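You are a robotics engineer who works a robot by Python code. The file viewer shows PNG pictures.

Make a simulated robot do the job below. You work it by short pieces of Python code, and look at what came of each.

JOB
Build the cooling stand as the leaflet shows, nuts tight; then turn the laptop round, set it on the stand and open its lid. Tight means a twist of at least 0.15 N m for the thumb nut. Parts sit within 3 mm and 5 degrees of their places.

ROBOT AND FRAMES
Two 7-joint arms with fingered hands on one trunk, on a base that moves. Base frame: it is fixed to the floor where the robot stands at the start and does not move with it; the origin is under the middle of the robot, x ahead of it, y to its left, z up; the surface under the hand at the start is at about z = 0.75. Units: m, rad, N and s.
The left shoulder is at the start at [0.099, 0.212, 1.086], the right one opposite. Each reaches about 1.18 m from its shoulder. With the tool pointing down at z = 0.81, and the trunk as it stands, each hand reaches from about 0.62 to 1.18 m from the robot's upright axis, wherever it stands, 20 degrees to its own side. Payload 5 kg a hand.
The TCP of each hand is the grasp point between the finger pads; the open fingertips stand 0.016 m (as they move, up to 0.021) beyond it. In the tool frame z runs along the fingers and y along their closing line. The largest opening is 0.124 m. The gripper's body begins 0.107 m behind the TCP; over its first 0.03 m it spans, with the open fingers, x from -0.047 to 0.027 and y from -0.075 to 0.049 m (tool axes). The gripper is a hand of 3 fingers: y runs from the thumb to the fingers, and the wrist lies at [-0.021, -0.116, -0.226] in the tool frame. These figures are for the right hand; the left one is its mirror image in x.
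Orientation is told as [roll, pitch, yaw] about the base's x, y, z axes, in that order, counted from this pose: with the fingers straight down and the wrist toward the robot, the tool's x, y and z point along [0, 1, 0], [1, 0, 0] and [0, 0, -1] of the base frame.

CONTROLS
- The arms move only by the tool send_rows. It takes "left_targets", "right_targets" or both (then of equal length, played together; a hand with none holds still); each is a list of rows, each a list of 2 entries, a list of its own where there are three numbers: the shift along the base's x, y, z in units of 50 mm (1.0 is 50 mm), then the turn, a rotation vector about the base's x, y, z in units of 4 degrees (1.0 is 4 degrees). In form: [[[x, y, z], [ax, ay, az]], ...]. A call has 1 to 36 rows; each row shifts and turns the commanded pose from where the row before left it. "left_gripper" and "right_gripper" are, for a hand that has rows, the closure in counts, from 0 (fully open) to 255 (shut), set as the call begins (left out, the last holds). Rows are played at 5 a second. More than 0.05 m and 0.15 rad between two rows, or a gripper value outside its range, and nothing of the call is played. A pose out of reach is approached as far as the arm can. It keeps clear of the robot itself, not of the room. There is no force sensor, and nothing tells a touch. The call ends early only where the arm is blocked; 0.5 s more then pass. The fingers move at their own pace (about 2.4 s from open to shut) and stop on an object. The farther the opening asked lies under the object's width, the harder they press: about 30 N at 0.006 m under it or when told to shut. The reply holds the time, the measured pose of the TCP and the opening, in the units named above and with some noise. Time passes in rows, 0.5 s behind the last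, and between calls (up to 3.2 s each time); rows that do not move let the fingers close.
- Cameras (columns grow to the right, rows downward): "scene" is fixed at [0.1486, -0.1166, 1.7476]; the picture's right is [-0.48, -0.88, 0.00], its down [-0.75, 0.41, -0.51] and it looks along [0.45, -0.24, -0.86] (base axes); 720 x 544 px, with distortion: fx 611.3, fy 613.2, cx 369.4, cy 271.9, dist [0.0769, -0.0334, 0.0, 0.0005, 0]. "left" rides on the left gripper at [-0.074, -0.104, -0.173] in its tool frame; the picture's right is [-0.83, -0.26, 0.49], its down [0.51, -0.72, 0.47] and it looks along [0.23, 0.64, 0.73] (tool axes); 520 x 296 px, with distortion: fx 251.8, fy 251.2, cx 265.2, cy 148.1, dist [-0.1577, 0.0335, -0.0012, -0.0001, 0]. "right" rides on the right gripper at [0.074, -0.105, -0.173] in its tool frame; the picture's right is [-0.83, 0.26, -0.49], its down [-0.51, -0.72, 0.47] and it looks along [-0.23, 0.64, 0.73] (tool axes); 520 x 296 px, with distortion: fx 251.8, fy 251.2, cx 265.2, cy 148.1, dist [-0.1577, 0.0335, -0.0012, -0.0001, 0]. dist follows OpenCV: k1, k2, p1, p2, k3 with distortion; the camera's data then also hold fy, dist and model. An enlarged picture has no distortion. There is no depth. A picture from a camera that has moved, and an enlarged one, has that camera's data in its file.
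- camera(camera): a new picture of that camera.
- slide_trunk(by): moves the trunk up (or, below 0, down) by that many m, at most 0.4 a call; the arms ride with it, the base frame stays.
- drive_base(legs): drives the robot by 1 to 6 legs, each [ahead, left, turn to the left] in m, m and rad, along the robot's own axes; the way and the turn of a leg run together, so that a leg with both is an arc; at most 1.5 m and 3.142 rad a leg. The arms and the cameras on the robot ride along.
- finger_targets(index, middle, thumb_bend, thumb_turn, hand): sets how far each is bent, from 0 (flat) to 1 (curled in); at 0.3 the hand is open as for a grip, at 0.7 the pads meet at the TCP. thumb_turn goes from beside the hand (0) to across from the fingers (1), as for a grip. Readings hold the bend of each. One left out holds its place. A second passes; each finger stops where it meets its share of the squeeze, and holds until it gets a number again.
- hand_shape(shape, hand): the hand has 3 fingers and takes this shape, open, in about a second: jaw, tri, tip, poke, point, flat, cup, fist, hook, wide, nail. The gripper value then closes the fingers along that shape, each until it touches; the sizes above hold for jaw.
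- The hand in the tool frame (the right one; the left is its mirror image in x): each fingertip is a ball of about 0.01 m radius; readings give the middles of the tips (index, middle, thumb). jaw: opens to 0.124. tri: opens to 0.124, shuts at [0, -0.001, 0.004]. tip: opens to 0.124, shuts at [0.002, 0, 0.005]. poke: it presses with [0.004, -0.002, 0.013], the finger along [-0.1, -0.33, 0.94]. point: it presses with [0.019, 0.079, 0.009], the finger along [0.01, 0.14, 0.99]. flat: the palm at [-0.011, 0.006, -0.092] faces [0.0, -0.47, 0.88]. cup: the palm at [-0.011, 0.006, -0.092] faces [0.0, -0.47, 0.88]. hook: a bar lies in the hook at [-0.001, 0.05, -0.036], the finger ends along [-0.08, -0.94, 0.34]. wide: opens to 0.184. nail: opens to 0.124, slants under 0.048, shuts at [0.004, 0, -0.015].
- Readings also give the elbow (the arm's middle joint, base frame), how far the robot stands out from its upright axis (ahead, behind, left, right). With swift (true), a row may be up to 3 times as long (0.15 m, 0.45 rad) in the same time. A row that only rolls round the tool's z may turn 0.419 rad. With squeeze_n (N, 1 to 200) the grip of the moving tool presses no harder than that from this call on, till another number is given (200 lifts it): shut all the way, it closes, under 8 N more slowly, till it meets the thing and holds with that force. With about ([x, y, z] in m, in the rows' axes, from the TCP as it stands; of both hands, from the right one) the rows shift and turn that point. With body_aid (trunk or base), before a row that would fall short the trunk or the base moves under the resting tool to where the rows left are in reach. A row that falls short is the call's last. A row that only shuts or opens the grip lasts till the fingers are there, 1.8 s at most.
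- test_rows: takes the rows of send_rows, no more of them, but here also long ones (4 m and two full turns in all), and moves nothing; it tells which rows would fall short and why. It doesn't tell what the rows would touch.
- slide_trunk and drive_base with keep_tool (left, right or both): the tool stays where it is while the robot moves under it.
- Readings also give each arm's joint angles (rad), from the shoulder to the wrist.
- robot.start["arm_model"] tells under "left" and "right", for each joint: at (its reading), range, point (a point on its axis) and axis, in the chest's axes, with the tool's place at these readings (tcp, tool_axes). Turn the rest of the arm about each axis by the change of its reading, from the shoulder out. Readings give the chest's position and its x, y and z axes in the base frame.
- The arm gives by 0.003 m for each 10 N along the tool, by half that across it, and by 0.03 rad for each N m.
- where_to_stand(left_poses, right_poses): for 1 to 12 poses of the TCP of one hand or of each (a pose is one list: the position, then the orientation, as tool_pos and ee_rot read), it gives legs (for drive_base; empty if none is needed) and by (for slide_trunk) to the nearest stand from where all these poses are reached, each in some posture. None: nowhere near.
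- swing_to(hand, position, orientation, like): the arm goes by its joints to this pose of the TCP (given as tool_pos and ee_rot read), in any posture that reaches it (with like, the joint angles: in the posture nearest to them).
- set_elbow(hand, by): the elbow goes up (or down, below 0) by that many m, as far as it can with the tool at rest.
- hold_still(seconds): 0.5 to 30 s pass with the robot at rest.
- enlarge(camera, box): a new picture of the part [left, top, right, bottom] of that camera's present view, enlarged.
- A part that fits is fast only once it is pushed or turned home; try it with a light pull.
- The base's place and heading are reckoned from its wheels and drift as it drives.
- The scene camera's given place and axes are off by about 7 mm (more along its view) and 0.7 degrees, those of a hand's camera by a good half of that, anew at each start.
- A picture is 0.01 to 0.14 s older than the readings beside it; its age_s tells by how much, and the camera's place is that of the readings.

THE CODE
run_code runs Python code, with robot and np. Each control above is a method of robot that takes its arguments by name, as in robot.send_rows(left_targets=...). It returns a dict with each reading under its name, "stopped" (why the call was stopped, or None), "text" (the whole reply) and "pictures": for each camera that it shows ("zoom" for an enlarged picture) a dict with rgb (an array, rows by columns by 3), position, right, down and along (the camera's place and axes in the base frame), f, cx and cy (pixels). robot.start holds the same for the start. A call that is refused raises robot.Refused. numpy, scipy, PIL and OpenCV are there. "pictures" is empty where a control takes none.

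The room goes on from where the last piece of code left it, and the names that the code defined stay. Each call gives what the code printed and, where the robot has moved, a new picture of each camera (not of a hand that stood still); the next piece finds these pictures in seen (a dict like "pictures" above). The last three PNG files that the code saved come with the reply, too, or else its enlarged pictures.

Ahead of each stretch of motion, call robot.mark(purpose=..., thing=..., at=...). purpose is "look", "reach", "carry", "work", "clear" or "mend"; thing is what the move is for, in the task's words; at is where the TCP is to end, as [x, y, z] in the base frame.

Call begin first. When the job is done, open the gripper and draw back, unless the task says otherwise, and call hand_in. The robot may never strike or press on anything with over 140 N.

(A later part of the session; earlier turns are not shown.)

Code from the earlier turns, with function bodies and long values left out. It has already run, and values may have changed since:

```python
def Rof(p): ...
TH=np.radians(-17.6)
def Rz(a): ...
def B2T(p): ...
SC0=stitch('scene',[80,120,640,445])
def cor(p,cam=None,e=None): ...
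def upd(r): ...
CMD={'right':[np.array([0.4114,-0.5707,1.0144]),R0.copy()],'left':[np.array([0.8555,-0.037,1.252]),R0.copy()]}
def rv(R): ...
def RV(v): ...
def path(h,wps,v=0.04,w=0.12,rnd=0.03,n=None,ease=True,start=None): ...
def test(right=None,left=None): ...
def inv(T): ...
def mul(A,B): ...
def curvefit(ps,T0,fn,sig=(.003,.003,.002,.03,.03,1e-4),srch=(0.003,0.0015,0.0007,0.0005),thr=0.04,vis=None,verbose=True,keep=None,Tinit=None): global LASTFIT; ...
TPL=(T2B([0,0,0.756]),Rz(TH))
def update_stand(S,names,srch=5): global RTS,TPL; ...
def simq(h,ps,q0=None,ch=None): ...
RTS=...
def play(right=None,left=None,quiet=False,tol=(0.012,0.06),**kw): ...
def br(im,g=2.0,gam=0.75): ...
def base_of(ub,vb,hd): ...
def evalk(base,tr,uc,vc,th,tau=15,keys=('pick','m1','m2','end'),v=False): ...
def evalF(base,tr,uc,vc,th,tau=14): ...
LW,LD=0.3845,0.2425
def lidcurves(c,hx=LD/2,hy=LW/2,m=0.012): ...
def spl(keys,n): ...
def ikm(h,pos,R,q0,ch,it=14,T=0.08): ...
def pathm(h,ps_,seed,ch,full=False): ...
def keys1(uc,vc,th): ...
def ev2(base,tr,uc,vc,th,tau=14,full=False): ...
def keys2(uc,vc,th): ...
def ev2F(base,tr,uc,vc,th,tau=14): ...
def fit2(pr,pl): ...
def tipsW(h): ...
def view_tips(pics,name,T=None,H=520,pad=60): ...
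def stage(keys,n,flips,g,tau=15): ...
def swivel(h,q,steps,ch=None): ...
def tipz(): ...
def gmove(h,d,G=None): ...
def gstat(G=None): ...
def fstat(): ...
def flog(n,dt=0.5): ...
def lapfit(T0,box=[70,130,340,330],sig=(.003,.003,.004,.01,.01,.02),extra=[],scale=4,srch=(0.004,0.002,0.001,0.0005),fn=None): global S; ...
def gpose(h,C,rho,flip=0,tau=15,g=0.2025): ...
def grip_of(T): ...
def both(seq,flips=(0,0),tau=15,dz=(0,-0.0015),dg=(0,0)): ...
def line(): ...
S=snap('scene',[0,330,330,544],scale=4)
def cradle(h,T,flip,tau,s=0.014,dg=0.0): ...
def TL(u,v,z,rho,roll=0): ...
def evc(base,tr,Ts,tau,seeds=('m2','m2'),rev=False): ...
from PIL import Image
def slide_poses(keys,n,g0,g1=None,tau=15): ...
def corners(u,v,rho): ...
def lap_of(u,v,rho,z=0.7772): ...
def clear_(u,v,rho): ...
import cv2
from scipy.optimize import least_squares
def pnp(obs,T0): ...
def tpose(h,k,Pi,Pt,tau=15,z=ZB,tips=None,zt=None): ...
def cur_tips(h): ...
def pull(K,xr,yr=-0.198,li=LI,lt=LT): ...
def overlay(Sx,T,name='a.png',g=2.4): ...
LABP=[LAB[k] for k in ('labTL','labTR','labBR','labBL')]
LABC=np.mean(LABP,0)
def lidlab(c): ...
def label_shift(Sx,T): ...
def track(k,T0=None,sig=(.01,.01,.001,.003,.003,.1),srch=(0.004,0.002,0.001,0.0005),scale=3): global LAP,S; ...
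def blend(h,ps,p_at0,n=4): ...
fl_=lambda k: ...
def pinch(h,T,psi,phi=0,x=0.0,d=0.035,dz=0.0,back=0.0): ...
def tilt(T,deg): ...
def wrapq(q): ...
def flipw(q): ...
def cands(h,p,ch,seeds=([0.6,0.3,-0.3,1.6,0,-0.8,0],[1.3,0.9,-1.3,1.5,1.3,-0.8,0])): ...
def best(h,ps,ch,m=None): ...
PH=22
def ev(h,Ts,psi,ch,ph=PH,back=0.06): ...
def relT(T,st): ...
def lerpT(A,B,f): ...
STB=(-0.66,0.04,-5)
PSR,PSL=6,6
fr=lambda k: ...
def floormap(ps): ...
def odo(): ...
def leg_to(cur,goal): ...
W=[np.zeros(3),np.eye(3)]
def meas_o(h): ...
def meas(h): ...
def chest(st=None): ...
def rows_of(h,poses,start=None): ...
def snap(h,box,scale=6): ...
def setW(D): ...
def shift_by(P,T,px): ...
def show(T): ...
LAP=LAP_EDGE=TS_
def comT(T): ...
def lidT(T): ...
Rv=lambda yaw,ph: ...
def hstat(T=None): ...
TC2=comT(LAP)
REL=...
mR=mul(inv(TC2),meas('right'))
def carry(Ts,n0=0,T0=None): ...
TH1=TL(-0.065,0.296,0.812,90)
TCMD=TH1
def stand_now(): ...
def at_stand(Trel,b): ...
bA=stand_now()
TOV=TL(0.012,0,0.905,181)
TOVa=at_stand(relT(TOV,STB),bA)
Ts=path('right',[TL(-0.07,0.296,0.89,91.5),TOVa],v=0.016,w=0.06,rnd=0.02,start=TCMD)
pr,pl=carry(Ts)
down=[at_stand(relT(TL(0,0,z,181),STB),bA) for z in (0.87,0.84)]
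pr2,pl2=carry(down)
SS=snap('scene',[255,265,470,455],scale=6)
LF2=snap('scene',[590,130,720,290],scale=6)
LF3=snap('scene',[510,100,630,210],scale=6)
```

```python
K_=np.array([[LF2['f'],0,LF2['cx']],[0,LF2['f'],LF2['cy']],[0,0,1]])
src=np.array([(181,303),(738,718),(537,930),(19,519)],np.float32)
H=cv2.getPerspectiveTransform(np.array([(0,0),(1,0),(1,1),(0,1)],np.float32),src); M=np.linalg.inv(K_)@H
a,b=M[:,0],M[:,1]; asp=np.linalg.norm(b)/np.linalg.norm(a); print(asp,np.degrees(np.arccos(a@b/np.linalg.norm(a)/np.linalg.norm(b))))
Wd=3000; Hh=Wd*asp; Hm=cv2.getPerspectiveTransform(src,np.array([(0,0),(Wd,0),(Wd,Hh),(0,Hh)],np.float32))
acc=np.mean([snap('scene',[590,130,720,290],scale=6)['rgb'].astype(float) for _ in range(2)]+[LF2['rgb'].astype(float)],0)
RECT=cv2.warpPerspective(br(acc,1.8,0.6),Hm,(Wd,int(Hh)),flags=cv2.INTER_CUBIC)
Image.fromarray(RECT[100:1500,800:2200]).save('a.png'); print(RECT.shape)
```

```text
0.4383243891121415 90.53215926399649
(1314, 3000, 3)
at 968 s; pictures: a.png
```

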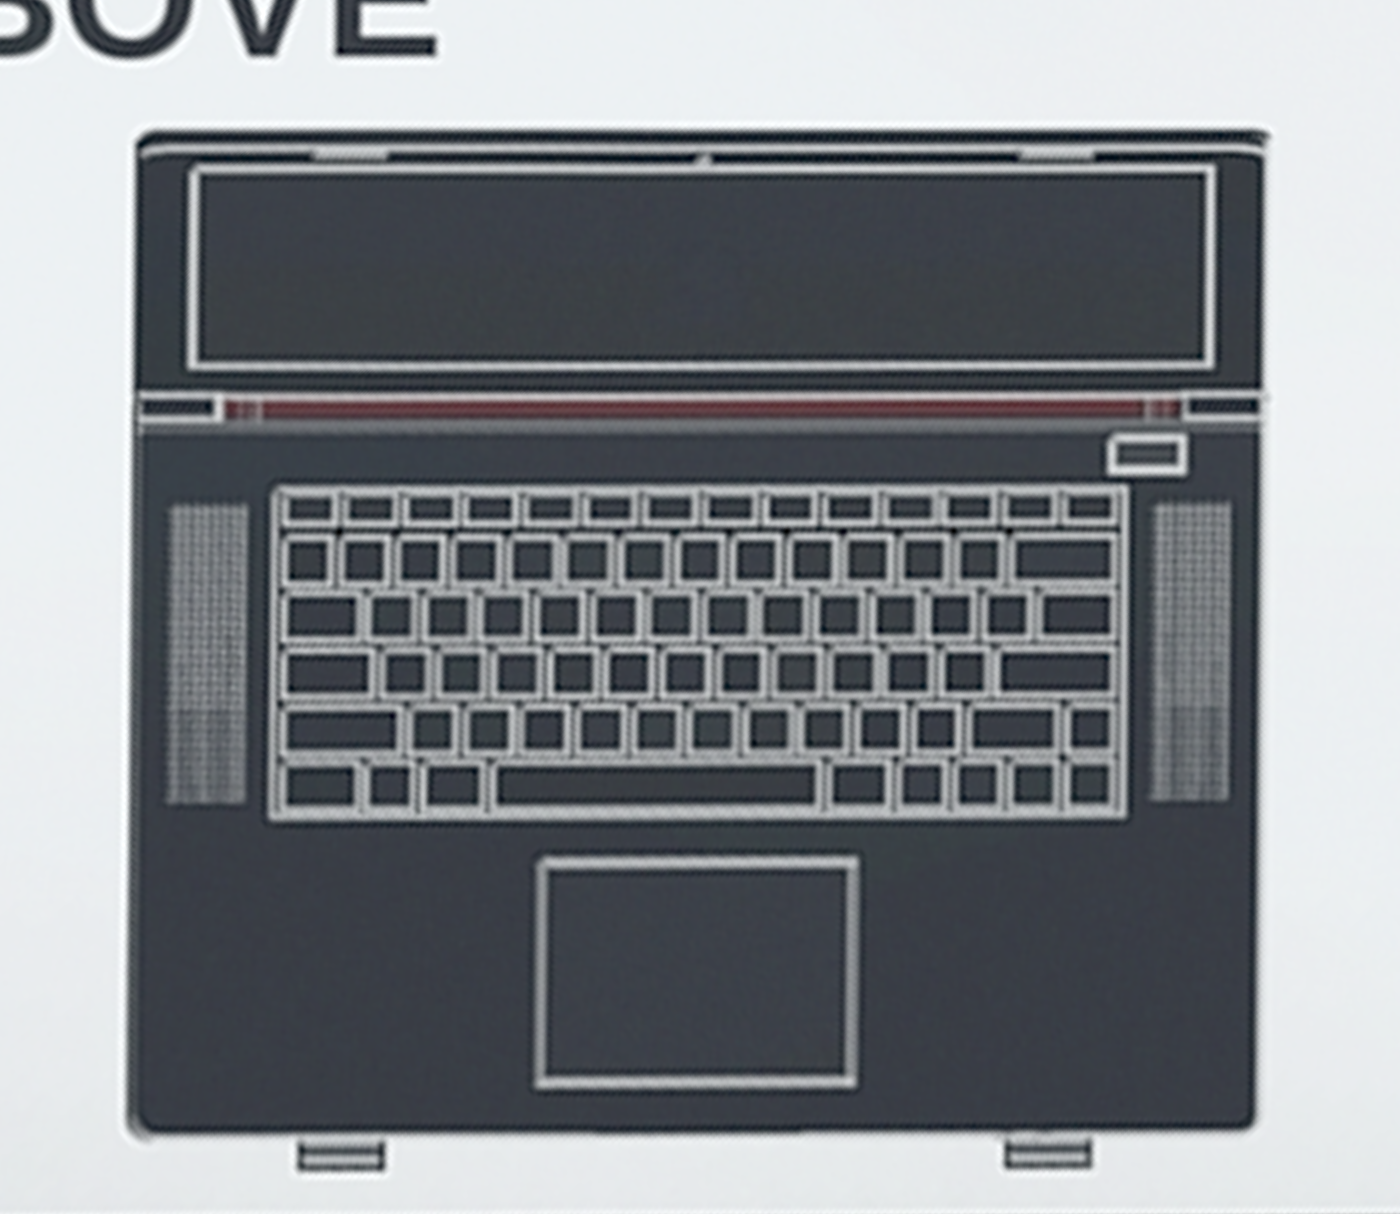

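```python
g=RECT.mean(2)
for nm,x0,x1 in (('lipL',1120,1165),('lipR',1825,1870),('edgeL',1220,1300),('edgeR',1700,1780),('railside',1098,1104)): print(nm,g[1220:1278:2,x0:x1].mean(1).round().astype(int).tolist())
robot.mark(purpose='carry',thing='laptop',at=[float(x) for x in W[1].T@(pr[-1][0]-W[0])])
play(pr,pl,quiet=True,tol=(0.02,0.1)); TCMD=Ts[-1]
Tg=(TCMD[0]-[0,0,0.007],TCMD[1])
track(None,T0=lidT(Tg),sig=(.004,.004,.01,.1,.1,.03),srch=(0.006,0.003,0.001,0.0005)); show(LAP); hstat(comT(LAP))
```

```text
lipL [64, 62, 55, 44, 43, 65, 107, 153, 188, 203, 200, 187, 166, 137, 102, 77, 80, 113, 154, 181, 185, 164, 125, 91, 92, 133, 190, 233, 249]
lipR [63, 55, 44, 41, 60, 101, 145, 178, 194, 194, 185, 167, 136, 99, 76, 84, 119, 158, 181, 181, 157, 117, 87, 97, 142, 197, 233, 245, 242]
edgeL [64, 62, 54, 44, 45, 68, 111, 159, 197, 220, 230, 233, 235, 235, 235, 234, 233, 233, 233, 233, 233, 233, 233, 233, 233, 233, 233, 233, 233]
edgeR [64, 59, 46, 38, 52, 93, 143, 185, 211, 224, 230, 233, 234, 234, 233, 233, 233, 233, 233, 233, 233, 233, 233, 233, 232, 233, 233, 233, 232]
railside [65, 63, 56, 45, 42, 60, 100, 145, 175, 185, 176, 152, 123, 92, 67, 57, 67, 86, 104, 114, 112, 96, 76, 74, 100, 144, 188, 222, 239]
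fit T [-0.22    0.1622  0.9348] rot deg [  1.71   7.22 130.64] n [155] med res px 0.26
laptop [-0.2141  0.1553  0.935 ] 130.84
[-0.2141  0.1553  0.935 ] 130.84 [ 5.8   1.15 -0.06]
left err [-0.7 -0.6  0.5] mrad [0.2 2.3 0.7] w 0.0212 tips [[-8.8, 19.9, 4.8], [16.7, 21.0, 5.4], [0.1, -20.6, 1.7]] q7 2.365
   in laptop [[-11.3, -164.1, -25.7], [14.0, -161.1, -26.7], [-4.7, -147.5, 11.8]]
right err [-0.5  0.4  0.1] mrad [ 1.7  3.7 -0.1] w 0.0199 tips [[8.3, 21.1, 5.2], [-15.3, 20.9, 6.8], [1.4, -19.2, 2.3]] q7 1.815
   in laptop [[-8.8, 147.2, -59.0], [14.8, 148.3, -59.0], [-1.5, 141.3, -19.1]]
t 973.5
at 973 s; pictures: scene, right, left, a.png
```

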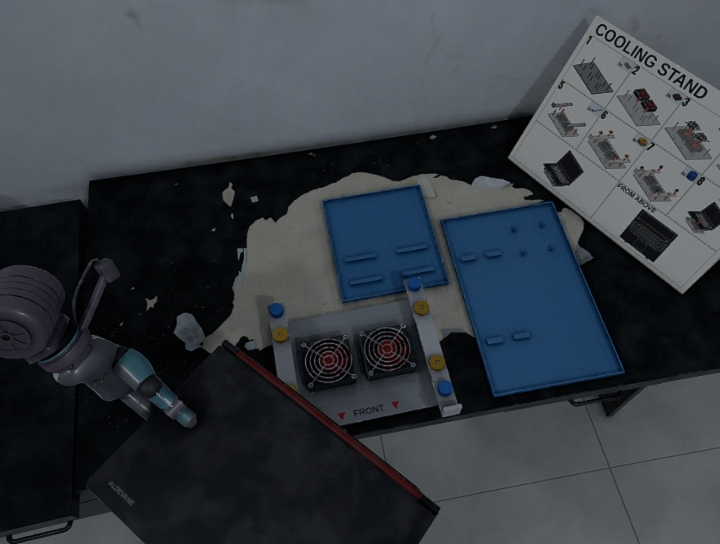

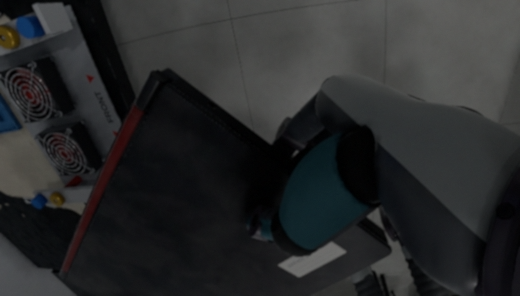

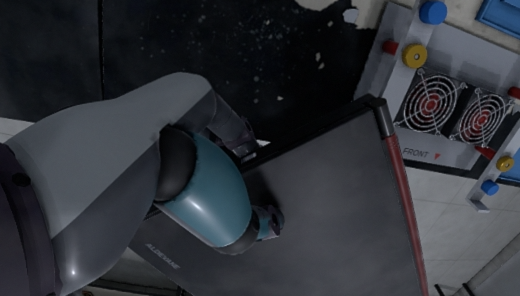

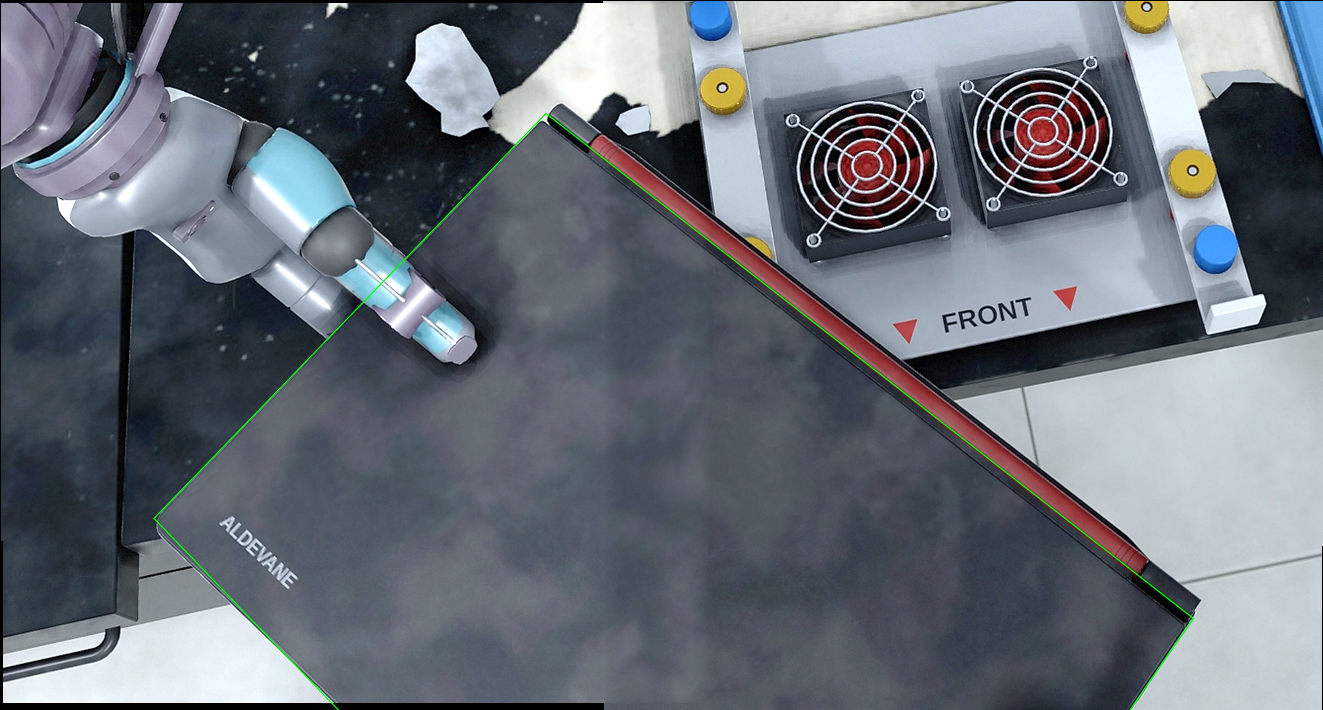

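```python
gB=base_of(*STB); bA=stand_now(); leg=leg_to(np.array(bA),gB); print(np.round(leg,3))
o0=odo().copy(); Trel=mul(inv((np.array([bA[0],bA[1],0]),Rz(bA[2]))),TCMD); RELB={h:mul(inv((np.array([bA[0],bA[1],0]),Rz(bA[2]))),tuple(CMD[h])) for h in CMD}
pR=at_stand(RELB['right'],gB)[0]
robot.mark(purpose='carry',thing='laptop',at=[float(x) for x in W[1].T@(pR-W[0])])
r=upd(robot.drive_base(legs=[leg])); print(r['stopped'],r['text'][-400:])
bB=stand_now(); print(B2T([bB[0],bB[1],0]),np.degrees(bB[2]-TH))
TCMD=at_stand(Trel,bB)
for h in CMD: CMD[h]=list(at_stand(RELB[h],bB))
hstat(TCMD); show(lidT(TCMD))
```

```text
[ 0.297 -0.609  0.868]
None 3]]
right_joint angles: [0.794, 0.48, -0.36, 1.517, 1.211, -1.759, 1.815]
right_elbow: [-0.0111, -0.5406, 0.9869]
trunk travel left (down, up): [-0.525, 0.038]
robot x, y, heading: [-0.1019, -0.0414, -0.402]
stands out: [0.804, 0.26, 0.672, 0.51]
chest position: [-0.0863, -0.0492, 1.3466]
chest axes: [[0.8875, -0.3774, -0.2645], [0.3915, 0.9202, 0.0003], [0.2433, -0.1039, 0.9644]]
cut short: leg 1
[-0.6568  0.0555  0.    ] -5.79521736865583
left err [-2.1 -1.1  1.4] mrad [-2.   4.2  0.1] w 0.0215 tips [[-8.8, 19.9, 4.8], [14.7, 21.3, 5.2], [-0.8, -20.1, 3.7]] q7 2.361
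   in laptop [[-10.4, -156.9, -21.5], [13.0, -154.6, -22.9], [-4.0, -142.7, 16.2]]
right err [-4.  -2.5  0. ] mrad [ 0.5  1.9 -3.7] w 0.021 tips [[7.3, 19.7, 5.3], [-14.8, 20.1, 5.5], [1.4, -19.2, 2.3]] q7 1.815
   in laptop [[-3.2, 157.8, -22.9], [18.8, 160.0, -23.4], [3.8, 148.5, 14.8]]
t 979.6
[0.0146 0.0062 0.9155] 180.2 [0. 0. 0.]
at 980 s; pictures: scene, right, left
```

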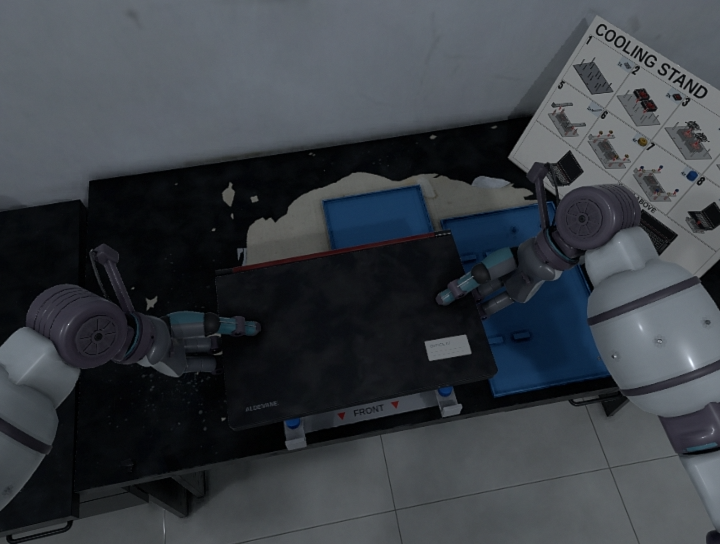

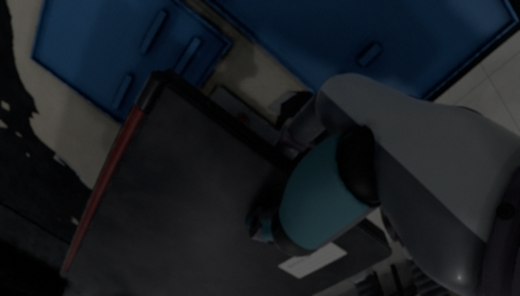

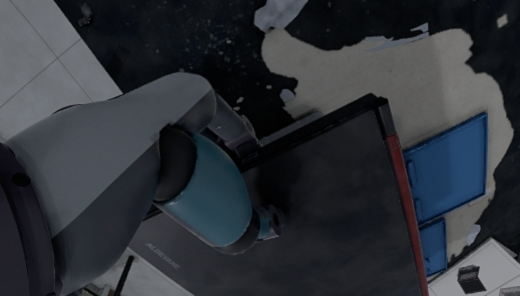

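```python
Tg=lidT((TCMD[0]-[0,0,0.0045],TCMD[1]))
track(None,T0=Tg,sig=(.01,.01,.003,.02,.02,.03),srch=(0.004,0.002,0.001,0.0005),scale=5); show(LAP); hstat(comT(LAP))
print(S['rgb'].shape)
```

```text
fit T [0.0043 0.003  0.9104] rot deg [   1.42    1.27 -178.58] n [293] med res px 0.47
laptop [0.0133 0.0032 0.9105] 181.41
[0.0133 0.0032 0.9105] 181.41 [-0.81  0.92  0.01]
left err [-2.1 -1.1  1.4] mrad [-2.   4.2  0.1] w 0.0215 tips [[-8.8, 19.9, 4.8], [14.7, 21.3, 5.2], [-0.8, -20.1, 3.7]] q7 2.361
   in laptop [[-14.6, -159.2, -19.0], [8.9, -157.4, -19.9], [-8.5, -145.7, 19.0]]
right err [-4.  -2.5  0. ] mrad [ 0.5  1.9 -3.7] w 0.021 tips [[7.3, 19.7, 5.3], [-14.8, 20.1, 5.5], [1.4, -19.2, 2.3]] q7 1.815
   in laptop [[-0.7, 155.3, -15.8], [21.3, 157.0, -15.9], [5.4, 145.2, 21.9]]
t 979.6
(1304, 1714, 3)
at 980 s; pictures: a.png
```

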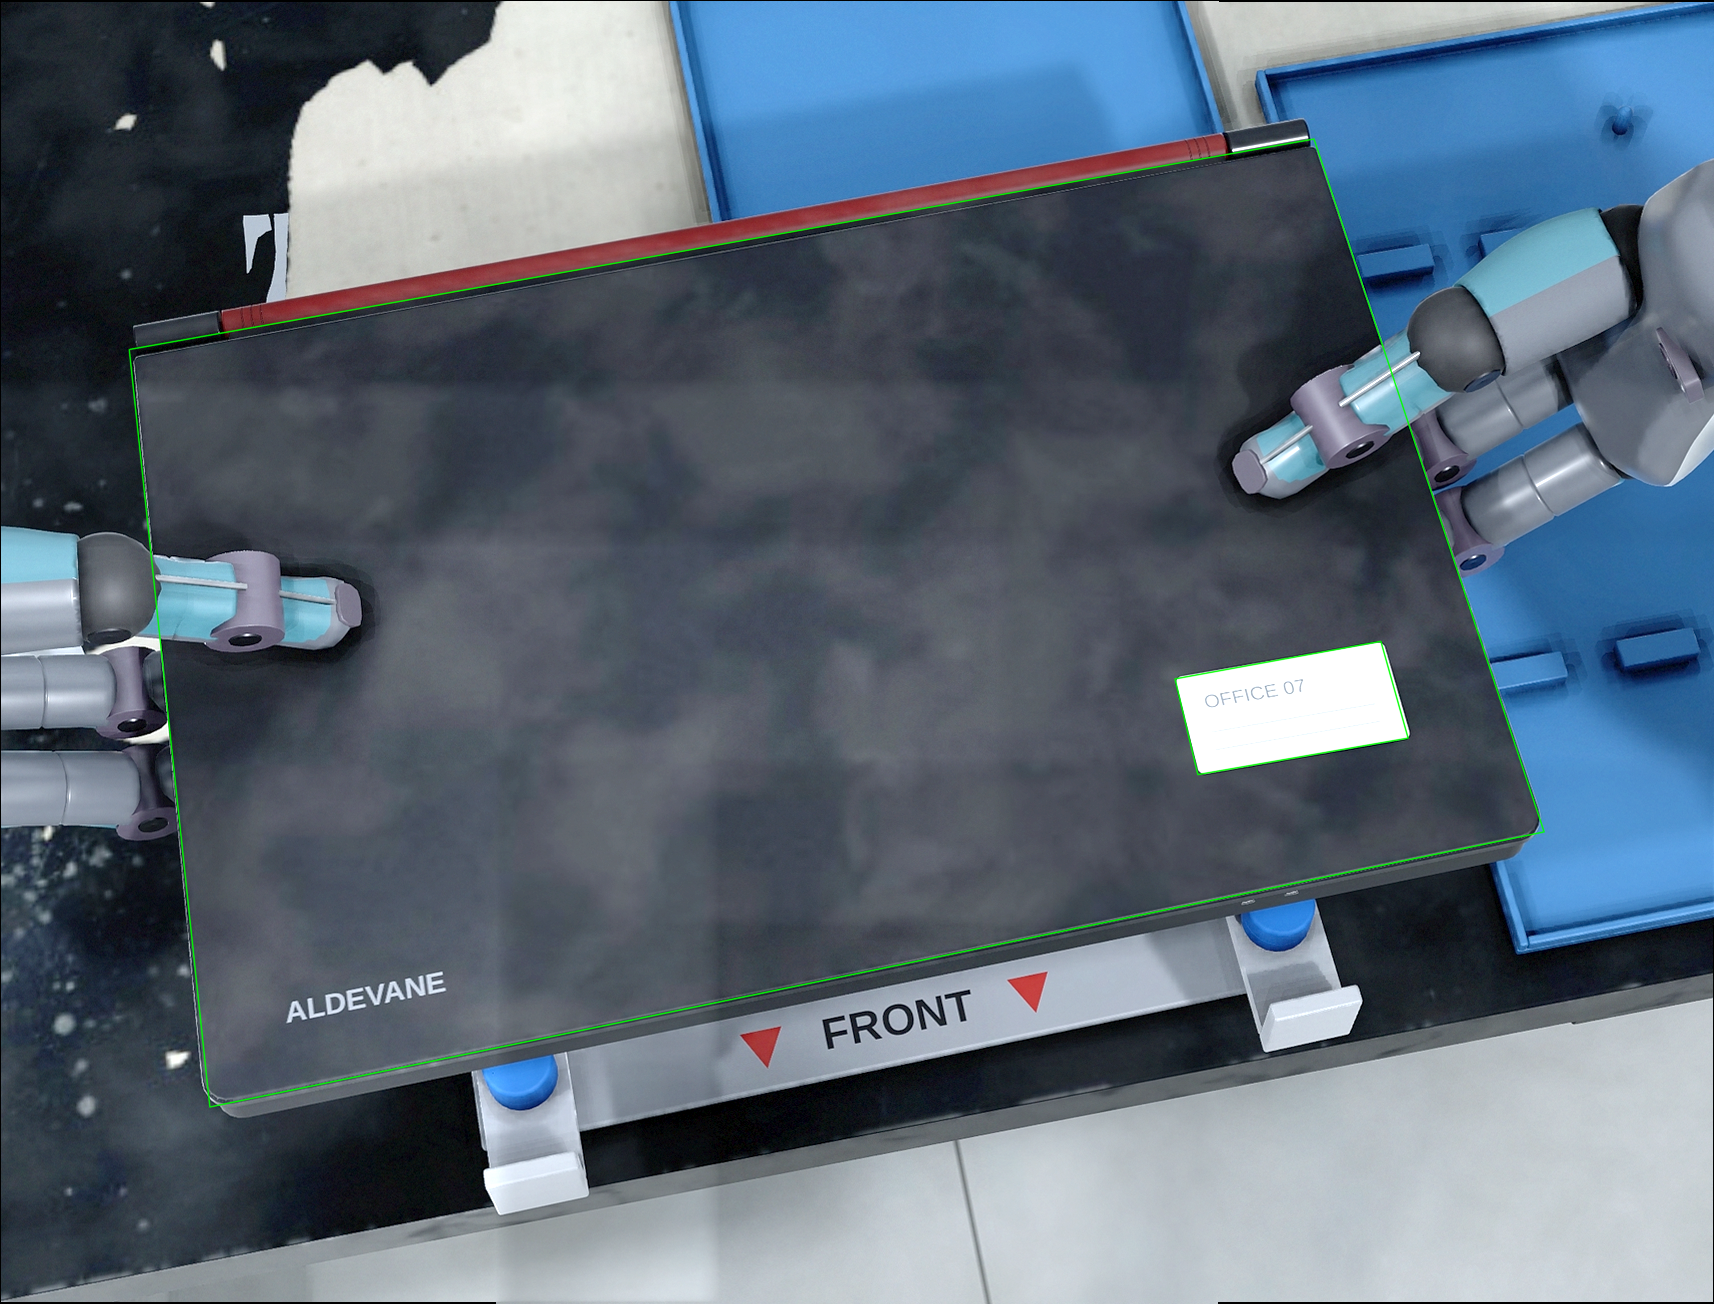

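```python
def strip(Sx,T,a,b,n,w=0.012,res=0.0002,z=0):
    C=cor(Sx); a,b,n=map(np.array,(a,b,n)); L=np.linalg.norm(b-a); t=np.linspace(0,1,int(L/0.0004)); d=np.arange(-w,w,res)
    X=a+t[None,:,None]*(b-a)+d[:,None,None]*n; Xw=T[0]+X@T[1].T; c=(Xw-C['position'])@Rof(C)
    return cv2.remap(Sx['rgb'],(c[...,0]/c[...,2]*C['f']+C['cx']).astype(np.float32),(c[...,1]/c[...,2]*C['f']+C['cy']).astype(np.float32),cv2.INTER_CUBIC),d
hx,hy=LD/2,LW/2
EDG={'front':((hx,-hy,0),(hx,hy,0),(1,0,0)),'rear':((-hx,-hy,0),(-hx,hy,0),(-1,0,0)),'ypos':((-hx,hy,0),(hx,hy,0),(0,1,0)),'yneg':((-hx,-hy,0),(hx,-hy,0),(0,-1,0))}
def strips(Sx,T,name,w=0.016):
    o=[]
    for k,(a,b,n) in EDG.items():
        im,d=strip(Sx,T,a,b,n,w); im=br(im,3).copy(); im=cv2.resize(im,(1200,im.shape[0]*3//2)); h=im.shape[0]//2; im[h,::8]=(0,255,0); cv2.putText(im,k,(5,15),0,0.6,(255,255,0)); o.append(im); o.append(np.zeros((6,1200,3),np.uint8))
    Image.fromarray(np.vstack(o)).save(name)
strips(S,LAP,'a.png')
T00=lap_of(0.311,0.24,10.3); T00=curvefit([SC0],lap_of(0.3125,0.2425,10.3),lidlab,sig=(.005,.005,.001,.003,.003,.03),thr=0.02,srch=(0.004,0.002,0.001,0.0005)); strips(SC0,T00,'b.png')
```

```text
fit T [0.3175 0.2387 0.7767] rot deg [-0.1  -0.29  9.64] n [311] med res px 0.25
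at 980 s; pictures: a.png, b.png
```

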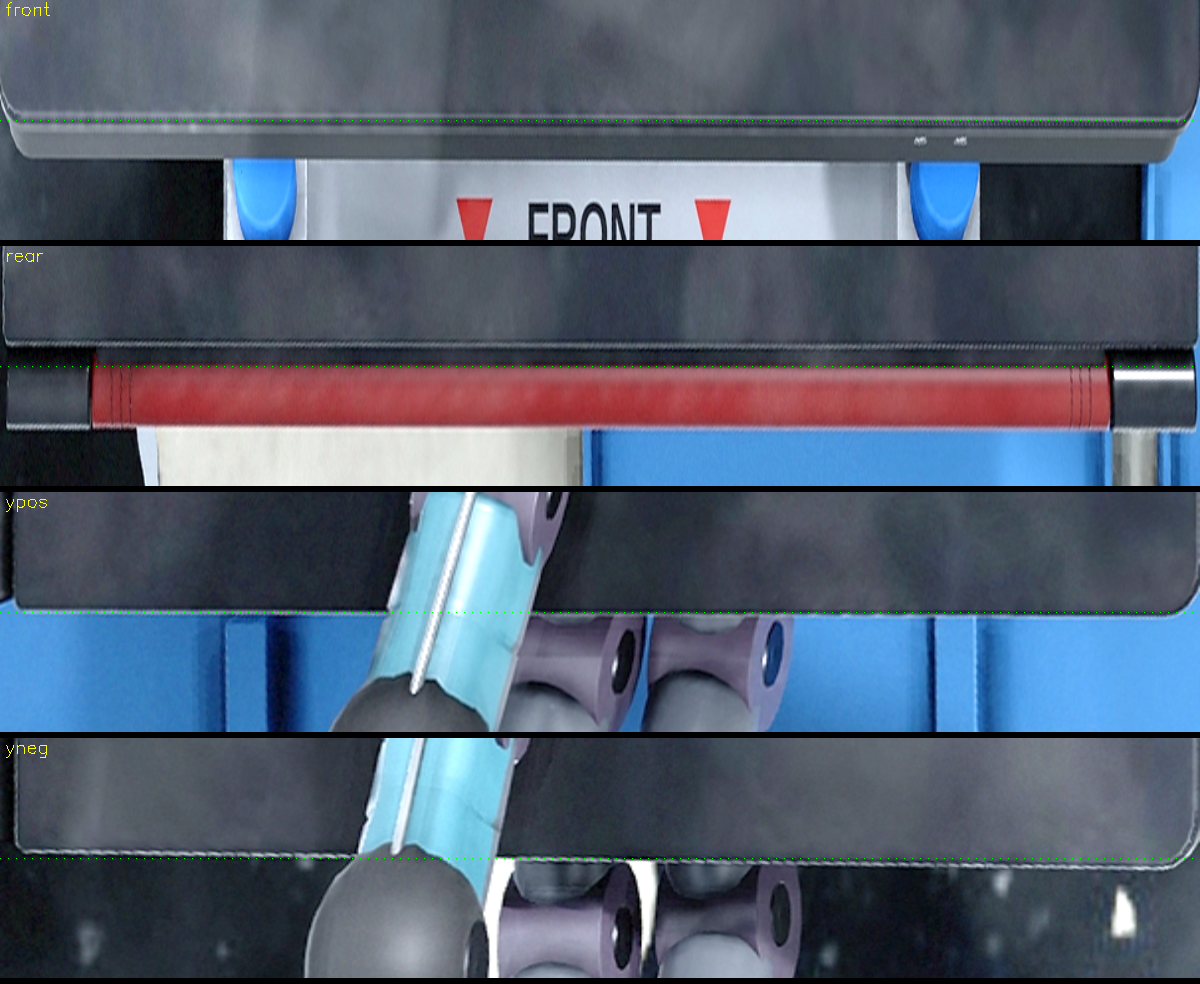

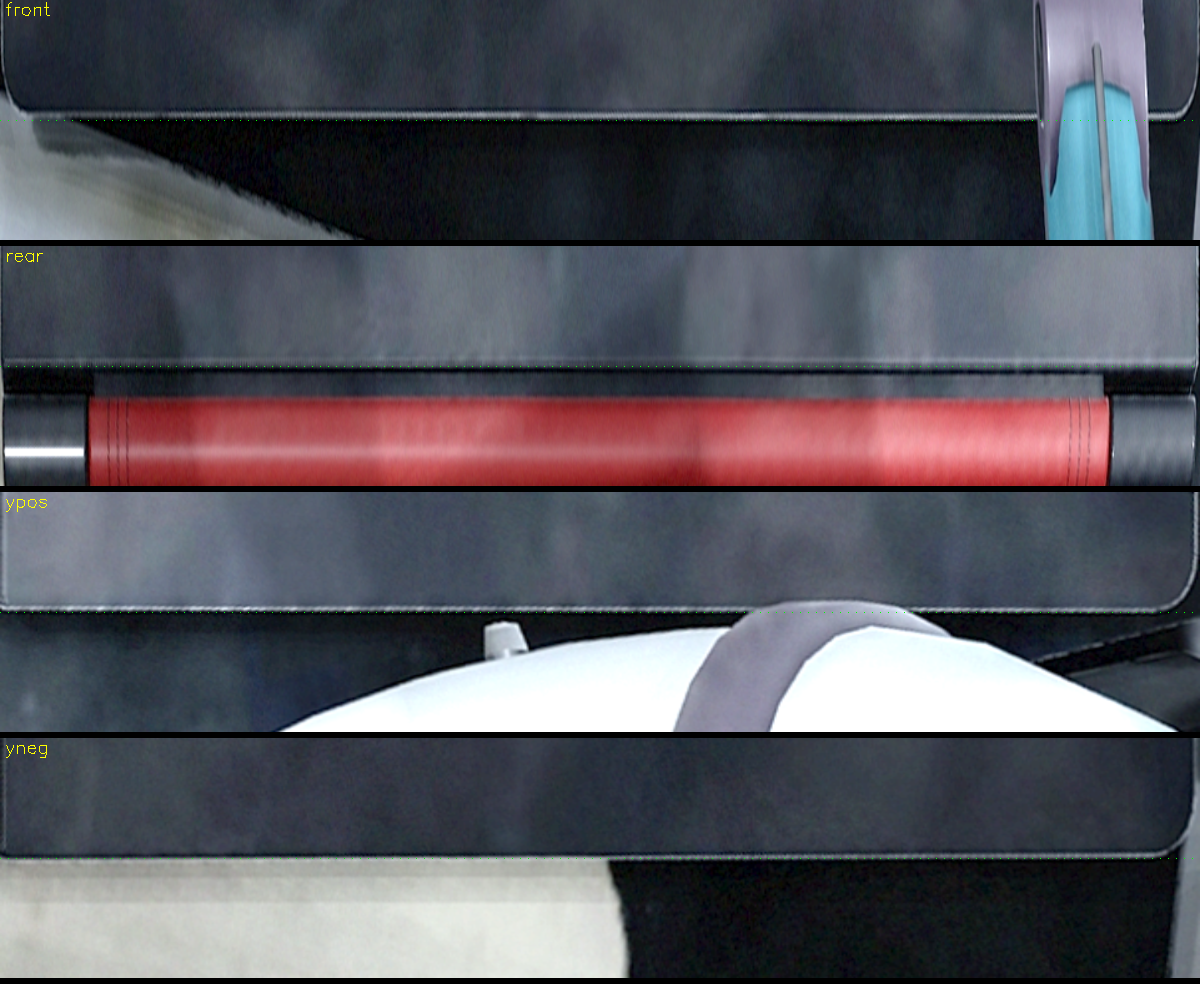

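```python
def ridgefit(Sx,T0,sig=(.01,.01,.002,.02,.02,.03),srch=(0.003,0.0012,0.0007),off={'front':0,'rear':0,'ypos':0,'yneg':0},verbose=True,lab=True):
    C=cor(Sx); T=T0; g=np.log(Sx['rgb'].mean(2).astype(np.float32)+6); rx,ry=0.1209,0.1919
    E={'front':((rx,-ry+.015,0),(rx,ry-.015,0),(1,0,0)),'rear':((-rx,-ry+.035,0),(-rx,ry-.035,0),(-1,0,0)),'ypos':((-rx+.004,ry,0),(rx-.015,ry,0),(0,1,0)),'yneg':((-rx+.004,-ry,0),(rx-.015,-ry,0),(0,-1,0))}
    if lab:
        for i,(a,b) in enumerate(zip(LABP,LABP[1:]+LABP[:1])):
            d=(b-a)/np.linalg.norm(b-a); n=np.array([d[1],-d[0],0]); n*=np.sign(n@((a+b)/2-LABC)); E['lab%d'%i]=(a+0.003*d,b-0.003*d,n)
    for it,w in enumerate(srch):
        ob=[]
        for k,(a,b,n) in E.items():
            a,b,n=map(np.array,(a,b,n)); L=np.linalg.norm(b-a); ns=max(2,int(L/0.014)); o_=off.get(k,0) if it==0 else 0; ww=min(w,0.001) if (k=='front' and it) else w
            d=np.arange(-ww-0.001,ww+0.001,0.0001)+o_
            for j in range(ns):
                t=(j+np.linspace(0,1,24))/ns; X=a+t[None,:,None]*(b-a)+d[:,None,None]*n; c=(T[0]+X@T[1].T-C['position'])@Rof(C)
                pf=cv2.remap(g,(c[...,0]/c[...,2]*C['f']+C['cx']).astype(np.float32),(c[...,1]/c[...,2]*C['f']+C['cy']).astype(np.float32),cv2.INTER_CUBIC).mean(1)
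                if k[0]=='l': pf=np.exp(pf); sc=(pf[8:-12]-pf[12:-8])/pf.max()
                else: sc=pf[10:-10]-np.maximum(pf[4:-16],pf[16:-4])
                i=sc.argmax()
                if sc[i]>0.05 and 0<i<len(sc)-1: ob.append((k,a+t.mean()*(b-a),n,T[0]+T[1]@(a+t.mean()*(b-a)+d[10+i]*n)))
        def res(x):
            Tn=(T0[0]+x[:3],RV(x[3:])@T0[1]); o=Tn[1].T@(C['position']-Tn[0]); r=[]
            for k,P,n,Xw in ob:
                q=Tn[1].T@(Xw-Tn[0]); q=o+(q-o)*(P[2]-o[2])/(q[2]-o[2]); r.append((q-P)@n/0.00025)
            return np.r_[r,x/np.array(sig)]
        s=least_squares(res,np.r_[T[0]-T0[0],rv(T[1]@T0[1].T)],x_scale=0.01,loss='soft_l1'); T=(T0[0]+s.x[:3],RV(s.x[3:])@T0[1])
    r=res(s.x)[:-6]*0.25
    if verbose: print({k:(sum(o[0]==k for o in ob),round(float(np.median([a for a,o in zip(r,ob) if o[0]==k] or [9])),2)) for k in E},'mad',np.median(abs(r)).round(2))
    return T
Tr=ridgefit(SC0,T00,srch=(0.0012,0.0007)); show(Tr)
Tf=ridgefit(S,LAP,srch=(0.0012,0.001,0.0007),off={'front':-0.0003,'rear':-0.0023},sig=(.01,.01,.004,.03,.03,.03)); show(Tf); strips(S,Tf,'a.png'); hstat(comT(Tf))
```

```text
{'front': (24, -0.0), 'rear': (20, 0.0), 'ypos': (14, -0.08), 'yneg': (15, 0.01), 'lab0': (3, -0.12), 'lab1': (2, -0.46), 'lab2': (3, 0.42), 'lab3': (1, 0.21)} mad 0.08
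[0.3088 0.2368 0.7768] 9.84 [ 0.14  0.06 -0.  ]
{'front': (25, -0.0), 'rear': (22, -0.0), 'ypos': (14, 0.0), 'yneg': (14, 0.02), 'lab0': (4, 0.0), 'lab1': (2, -0.23), 'lab2': (4, 0.3), 'lab3': (2, 0.05)} mad 0.01
[0.0117 0.0036 0.9123] 181.16 [-0.27 -0.77 -0.  ]
left err [-2.1 -1.1  1.4] mrad [-2.   4.2  0.1] w 0.0215 tips [[-8.8, 19.9, 4.8], [14.7, 21.3, 5.2], [-0.8, -20.1, 3.7]] q7 2.361
   in laptop [[-16.3, -159.1, -18.9], [7.1, -157.2, -20.5], [-9.2, -145.2, 18.8]]
right err [-4.  -2.5  0. ] mrad [ 0.5  1.9 -3.7] w 0.021 tips [[7.3, 19.7, 5.3], [-14.8, 20.1, 5.5], [1.4, -19.2, 2.3]] q7 1.815
   in laptop [[-3.9, 155.4, -19.0], [18.2, 157.3, -19.7], [3.4, 145.8, 18.6]]
t 979.6
at 980 s; pictures: a.png
```

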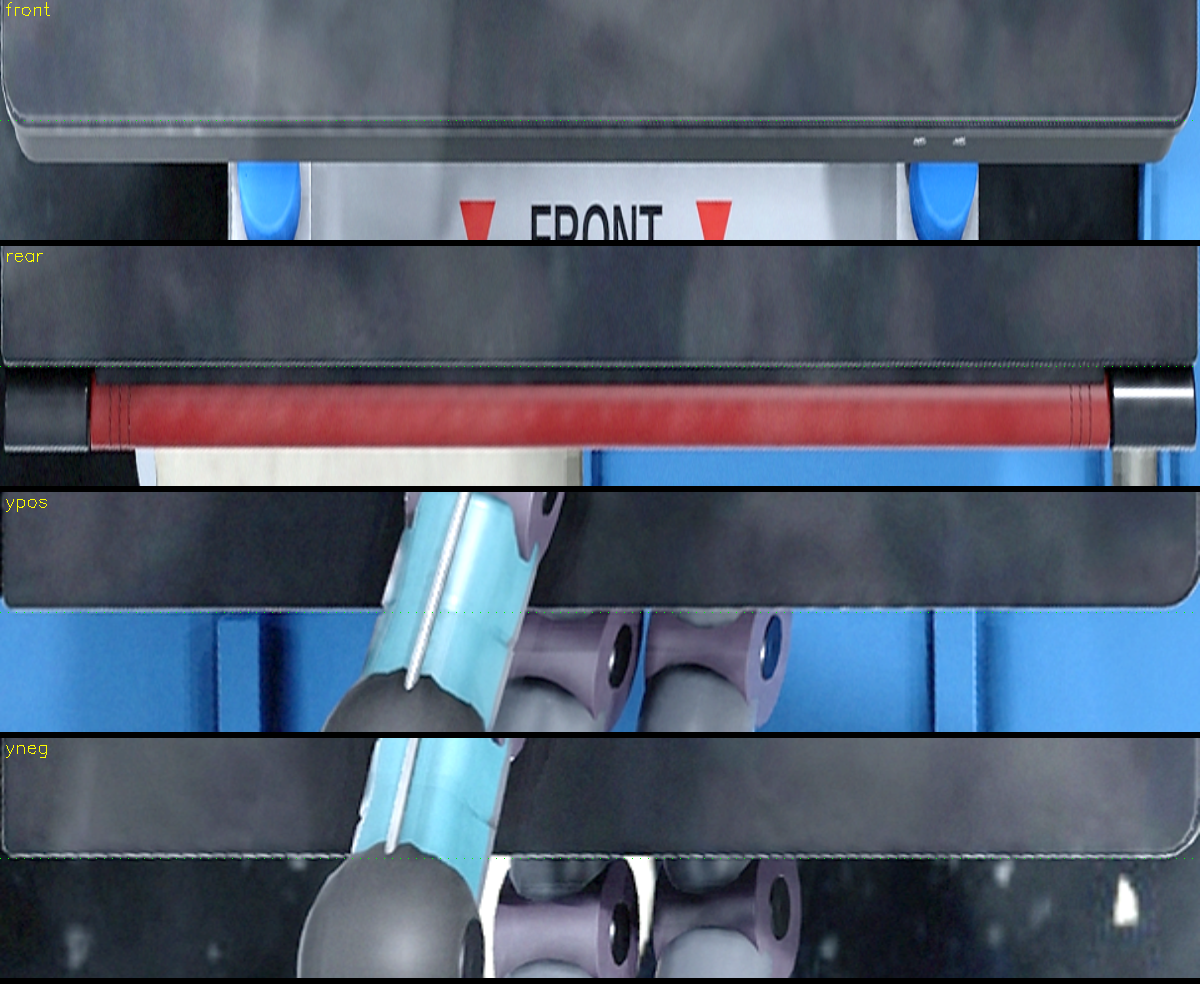

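```python
LAP=Tf; GOAL=TL(0.0030,-0.0044,0.8464-0.0105,181.1)
def move_lap(Tnow,Tgoal,n,via=None):
    """move both hands rigidly so that the laptop goes from its measured pose to the goal"""
    rel={h:mul(inv(Tnow),tuple(CMD[h])) for h in CMD}
    Ts=path('right',([via] if via else [])+[Tgoal],v=0.01,w=0.02,rnd=0.008,n=n,start=Tnow)
    return [[mul(T,rel[h]) for T in Ts] for h in ('right','left')]
G1=(GOAL[0]+[0,0,0.0065]+Rz(TH)@[0.0005,0,0],GOAL[1])
pr,pl=move_lap(comT(LAP),G1,11,via=(G1[0]+[0,0,0.025],G1[1])); print(test(pr,pl)[:40])
robot.mark(purpose='carry',thing='laptop',at=[float(x) for x in W[1].T@(pr[-1][0]-W[0])])
play(pr,pl,quiet=True,tol=(0.02,0.1))
def look(T0,sig=(.005,.005,.003,.02,.02,.02)):
    global S,LAP
    S=snap('scene',[205,235,515,465],scale=5); T=label_shift(S,T0); LAP=ridgefit(S,T,srch=(0.0016,0.001,0.0007),sig=sig); show(LAP); overlay(S,LAP,'a.png'); 
    D=mul(inv(GOAL),comT(LAP)); print('from goal mm',(1000*Rz(TH).T@(comT(LAP)[0]-GOAL[0])).round(1),'deg',np.degrees(rv(D[1])).round(2))
look(lidT(G1)); hstat(comT(LAP))
```

```text
every row is in reach
left fingertips at
{'front': (25, 0.02), 'rear': (22, -0.0), 'ypos': (13, -0.0), 'yneg': (14, -0.01), 'lab0': (4, 0.02), 'lab1': (2, -0.18), 'lab2': (4, 0.23), 'lab3': (2, 0.02)} mad 0.02
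[ 0.0029 -0.0042  0.8532] 181.15 [ 0.15 -0.44  0.  ]
from goal mm [-0.2  0.2  6.8] deg [ 0.16 -0.44  0.05]
left err [-2.6 -0.8 -0.4] mrad [-2.5  7.8  1.3] w 0.0214 tips [[-8.8, 19.9, 4.8], [14.7, 21.3, 5.2], [-0.8, -20.1, 3.7]] q7 2.316
   in laptop [[-16.7, -159.3, -20.4], [6.7, -157.3, -22.1], [-9.4, -145.2, 17.3]]
right err [-3.6 -0.5  0.9] mrad [ 5.7  1.9 -3.4] w 0.0211 tips [[6.0, 19.2, 4.8], [-15.6, 19.4, 4.8], [0.2, -20.2, 2.3]] q7 1.724
   in laptop [[-3.7, 154.0, -18.1], [17.8, 155.9, -18.8], [3.8, 144.0, 19.8]]
t 982.1
at 982 s; pictures: scene, right, left, a.png
```

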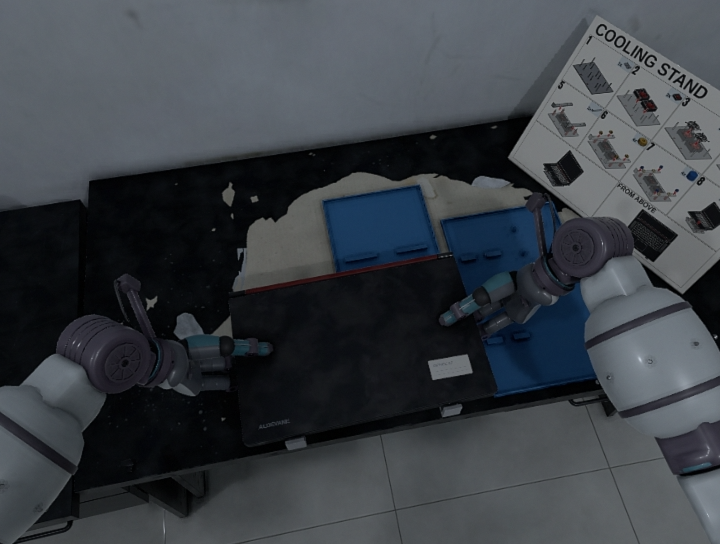

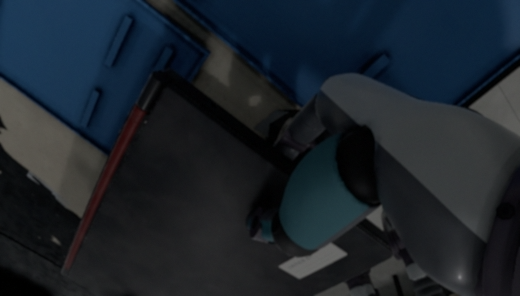

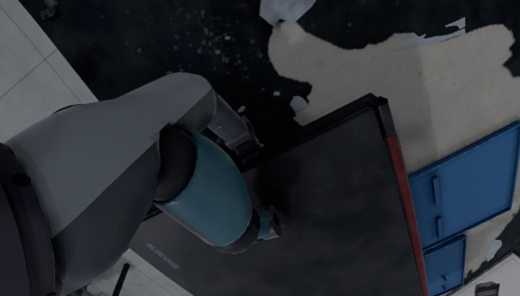

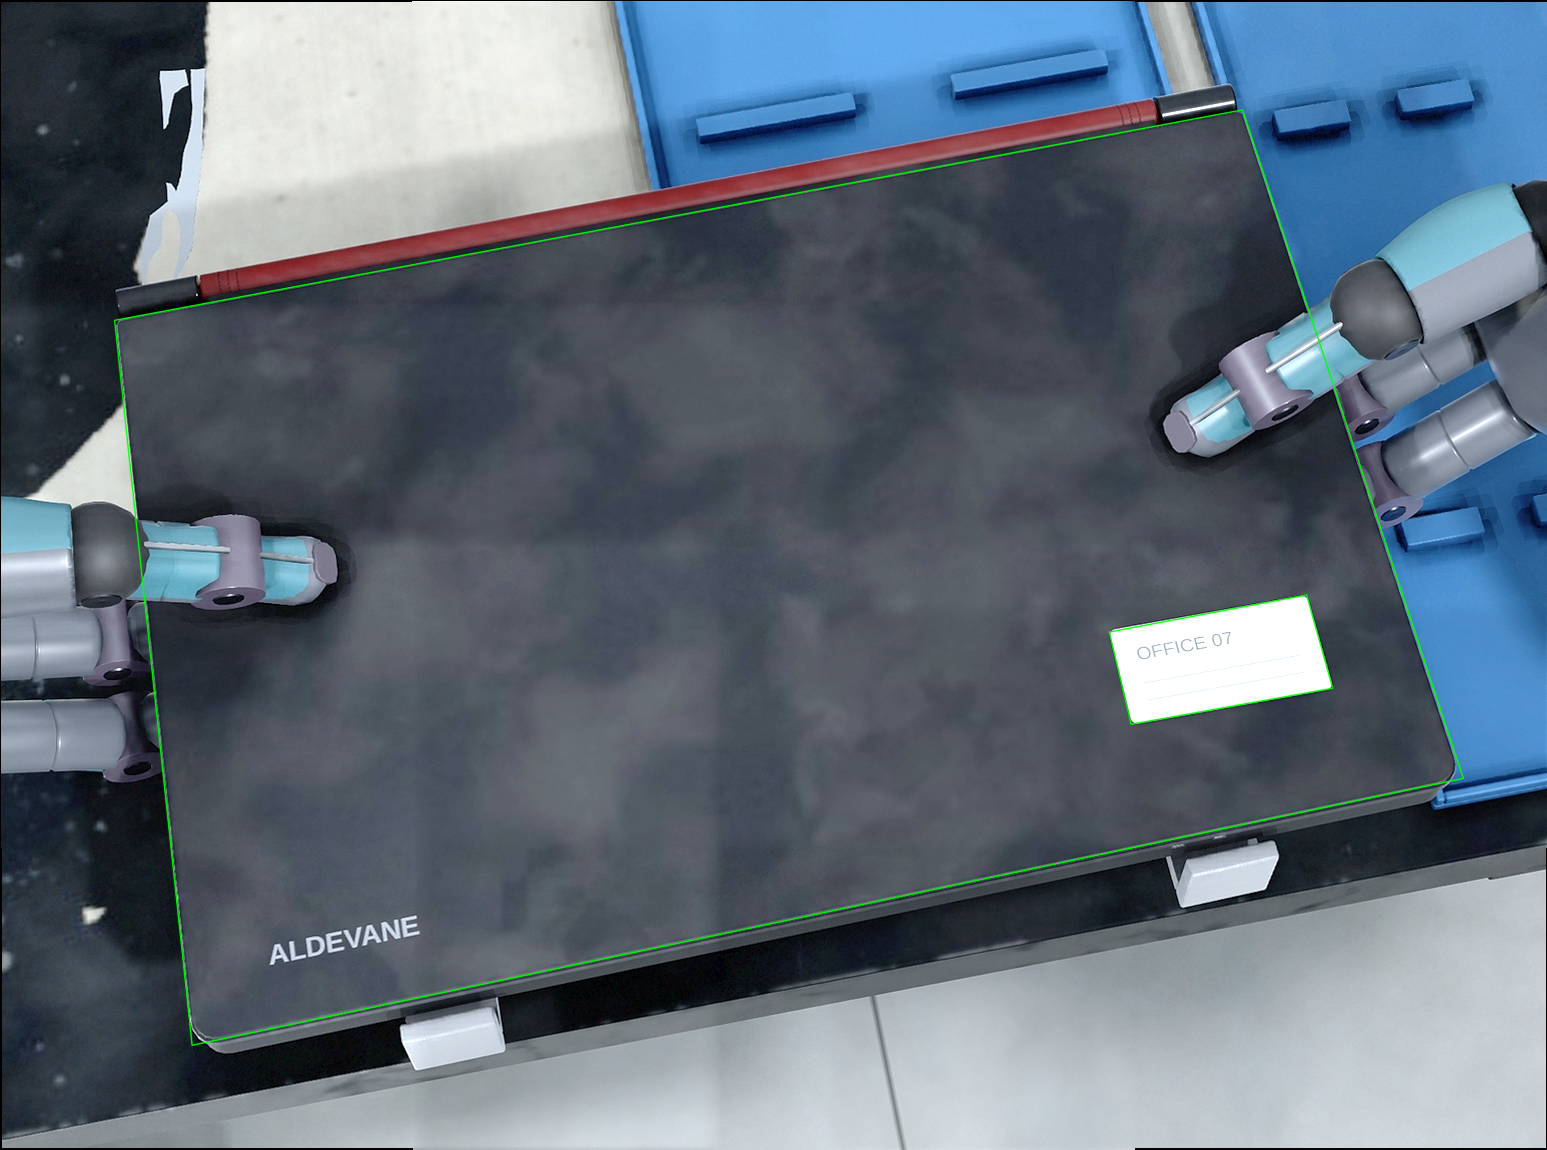

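```python
Tn=comT(LAP); G2=(GOAL[0]-[0,0,0.004],GOAL[1])
pr,pl=move_lap(Tn,G2,6)
robot.mark(purpose='carry',thing='laptop',at=[float(x) for x in W[1].T@(pr[-1][0]-W[0])])
play(pr,pl,quiet=True,tol=(0.02,0.1))
look(lidT(GOAL)); hstat(comT(LAP))
```

```text
{'front': (25, 0.0), 'rear': (22, -0.01), 'ypos': (13, 0.01), 'yneg': (14, -0.01), 'lab0': (4, 0.0), 'lab1': (2, -0.26), 'lab2': (4, 0.25), 'lab3': (2, 0.01)} mad 0.01
[ 0.0029 -0.0043  0.851 ] 181.08 [-0.15 -0.08 -0.  ]
from goal mm [-0.2  0.2  4.6] deg [-0.15 -0.08 -0.03]
left err [-3.6  0.3  6.9] mrad [-15.4   2.    3.8] w 0.0211 tips [[-9.3, 17.7, 3.7], [14.5, 17.8, 4.3], [-1.0, -22.5, 3.0]] q7 2.297
   in laptop [[-16.4, -160.3, -19.6], [7.3, -157.6, -20.4], [-8.6, -146.3, 18.2]]
right err [-3.4 -1.1  5. ] mrad [10.3  0.8 -4.8] w 0.0211 tips [[7.0, 16.6, 4.4], [-16.0, 16.8, 4.2], [-0.3, -21.5, 3.7]] q7 1.709
   in laptop [[-5.1, 154.2, -19.6], [17.8, 156.3, -20.3], [4.1, 143.1, 16.4]]
t 983.7
at 984 s; pictures: scene, right, left, a.png
```

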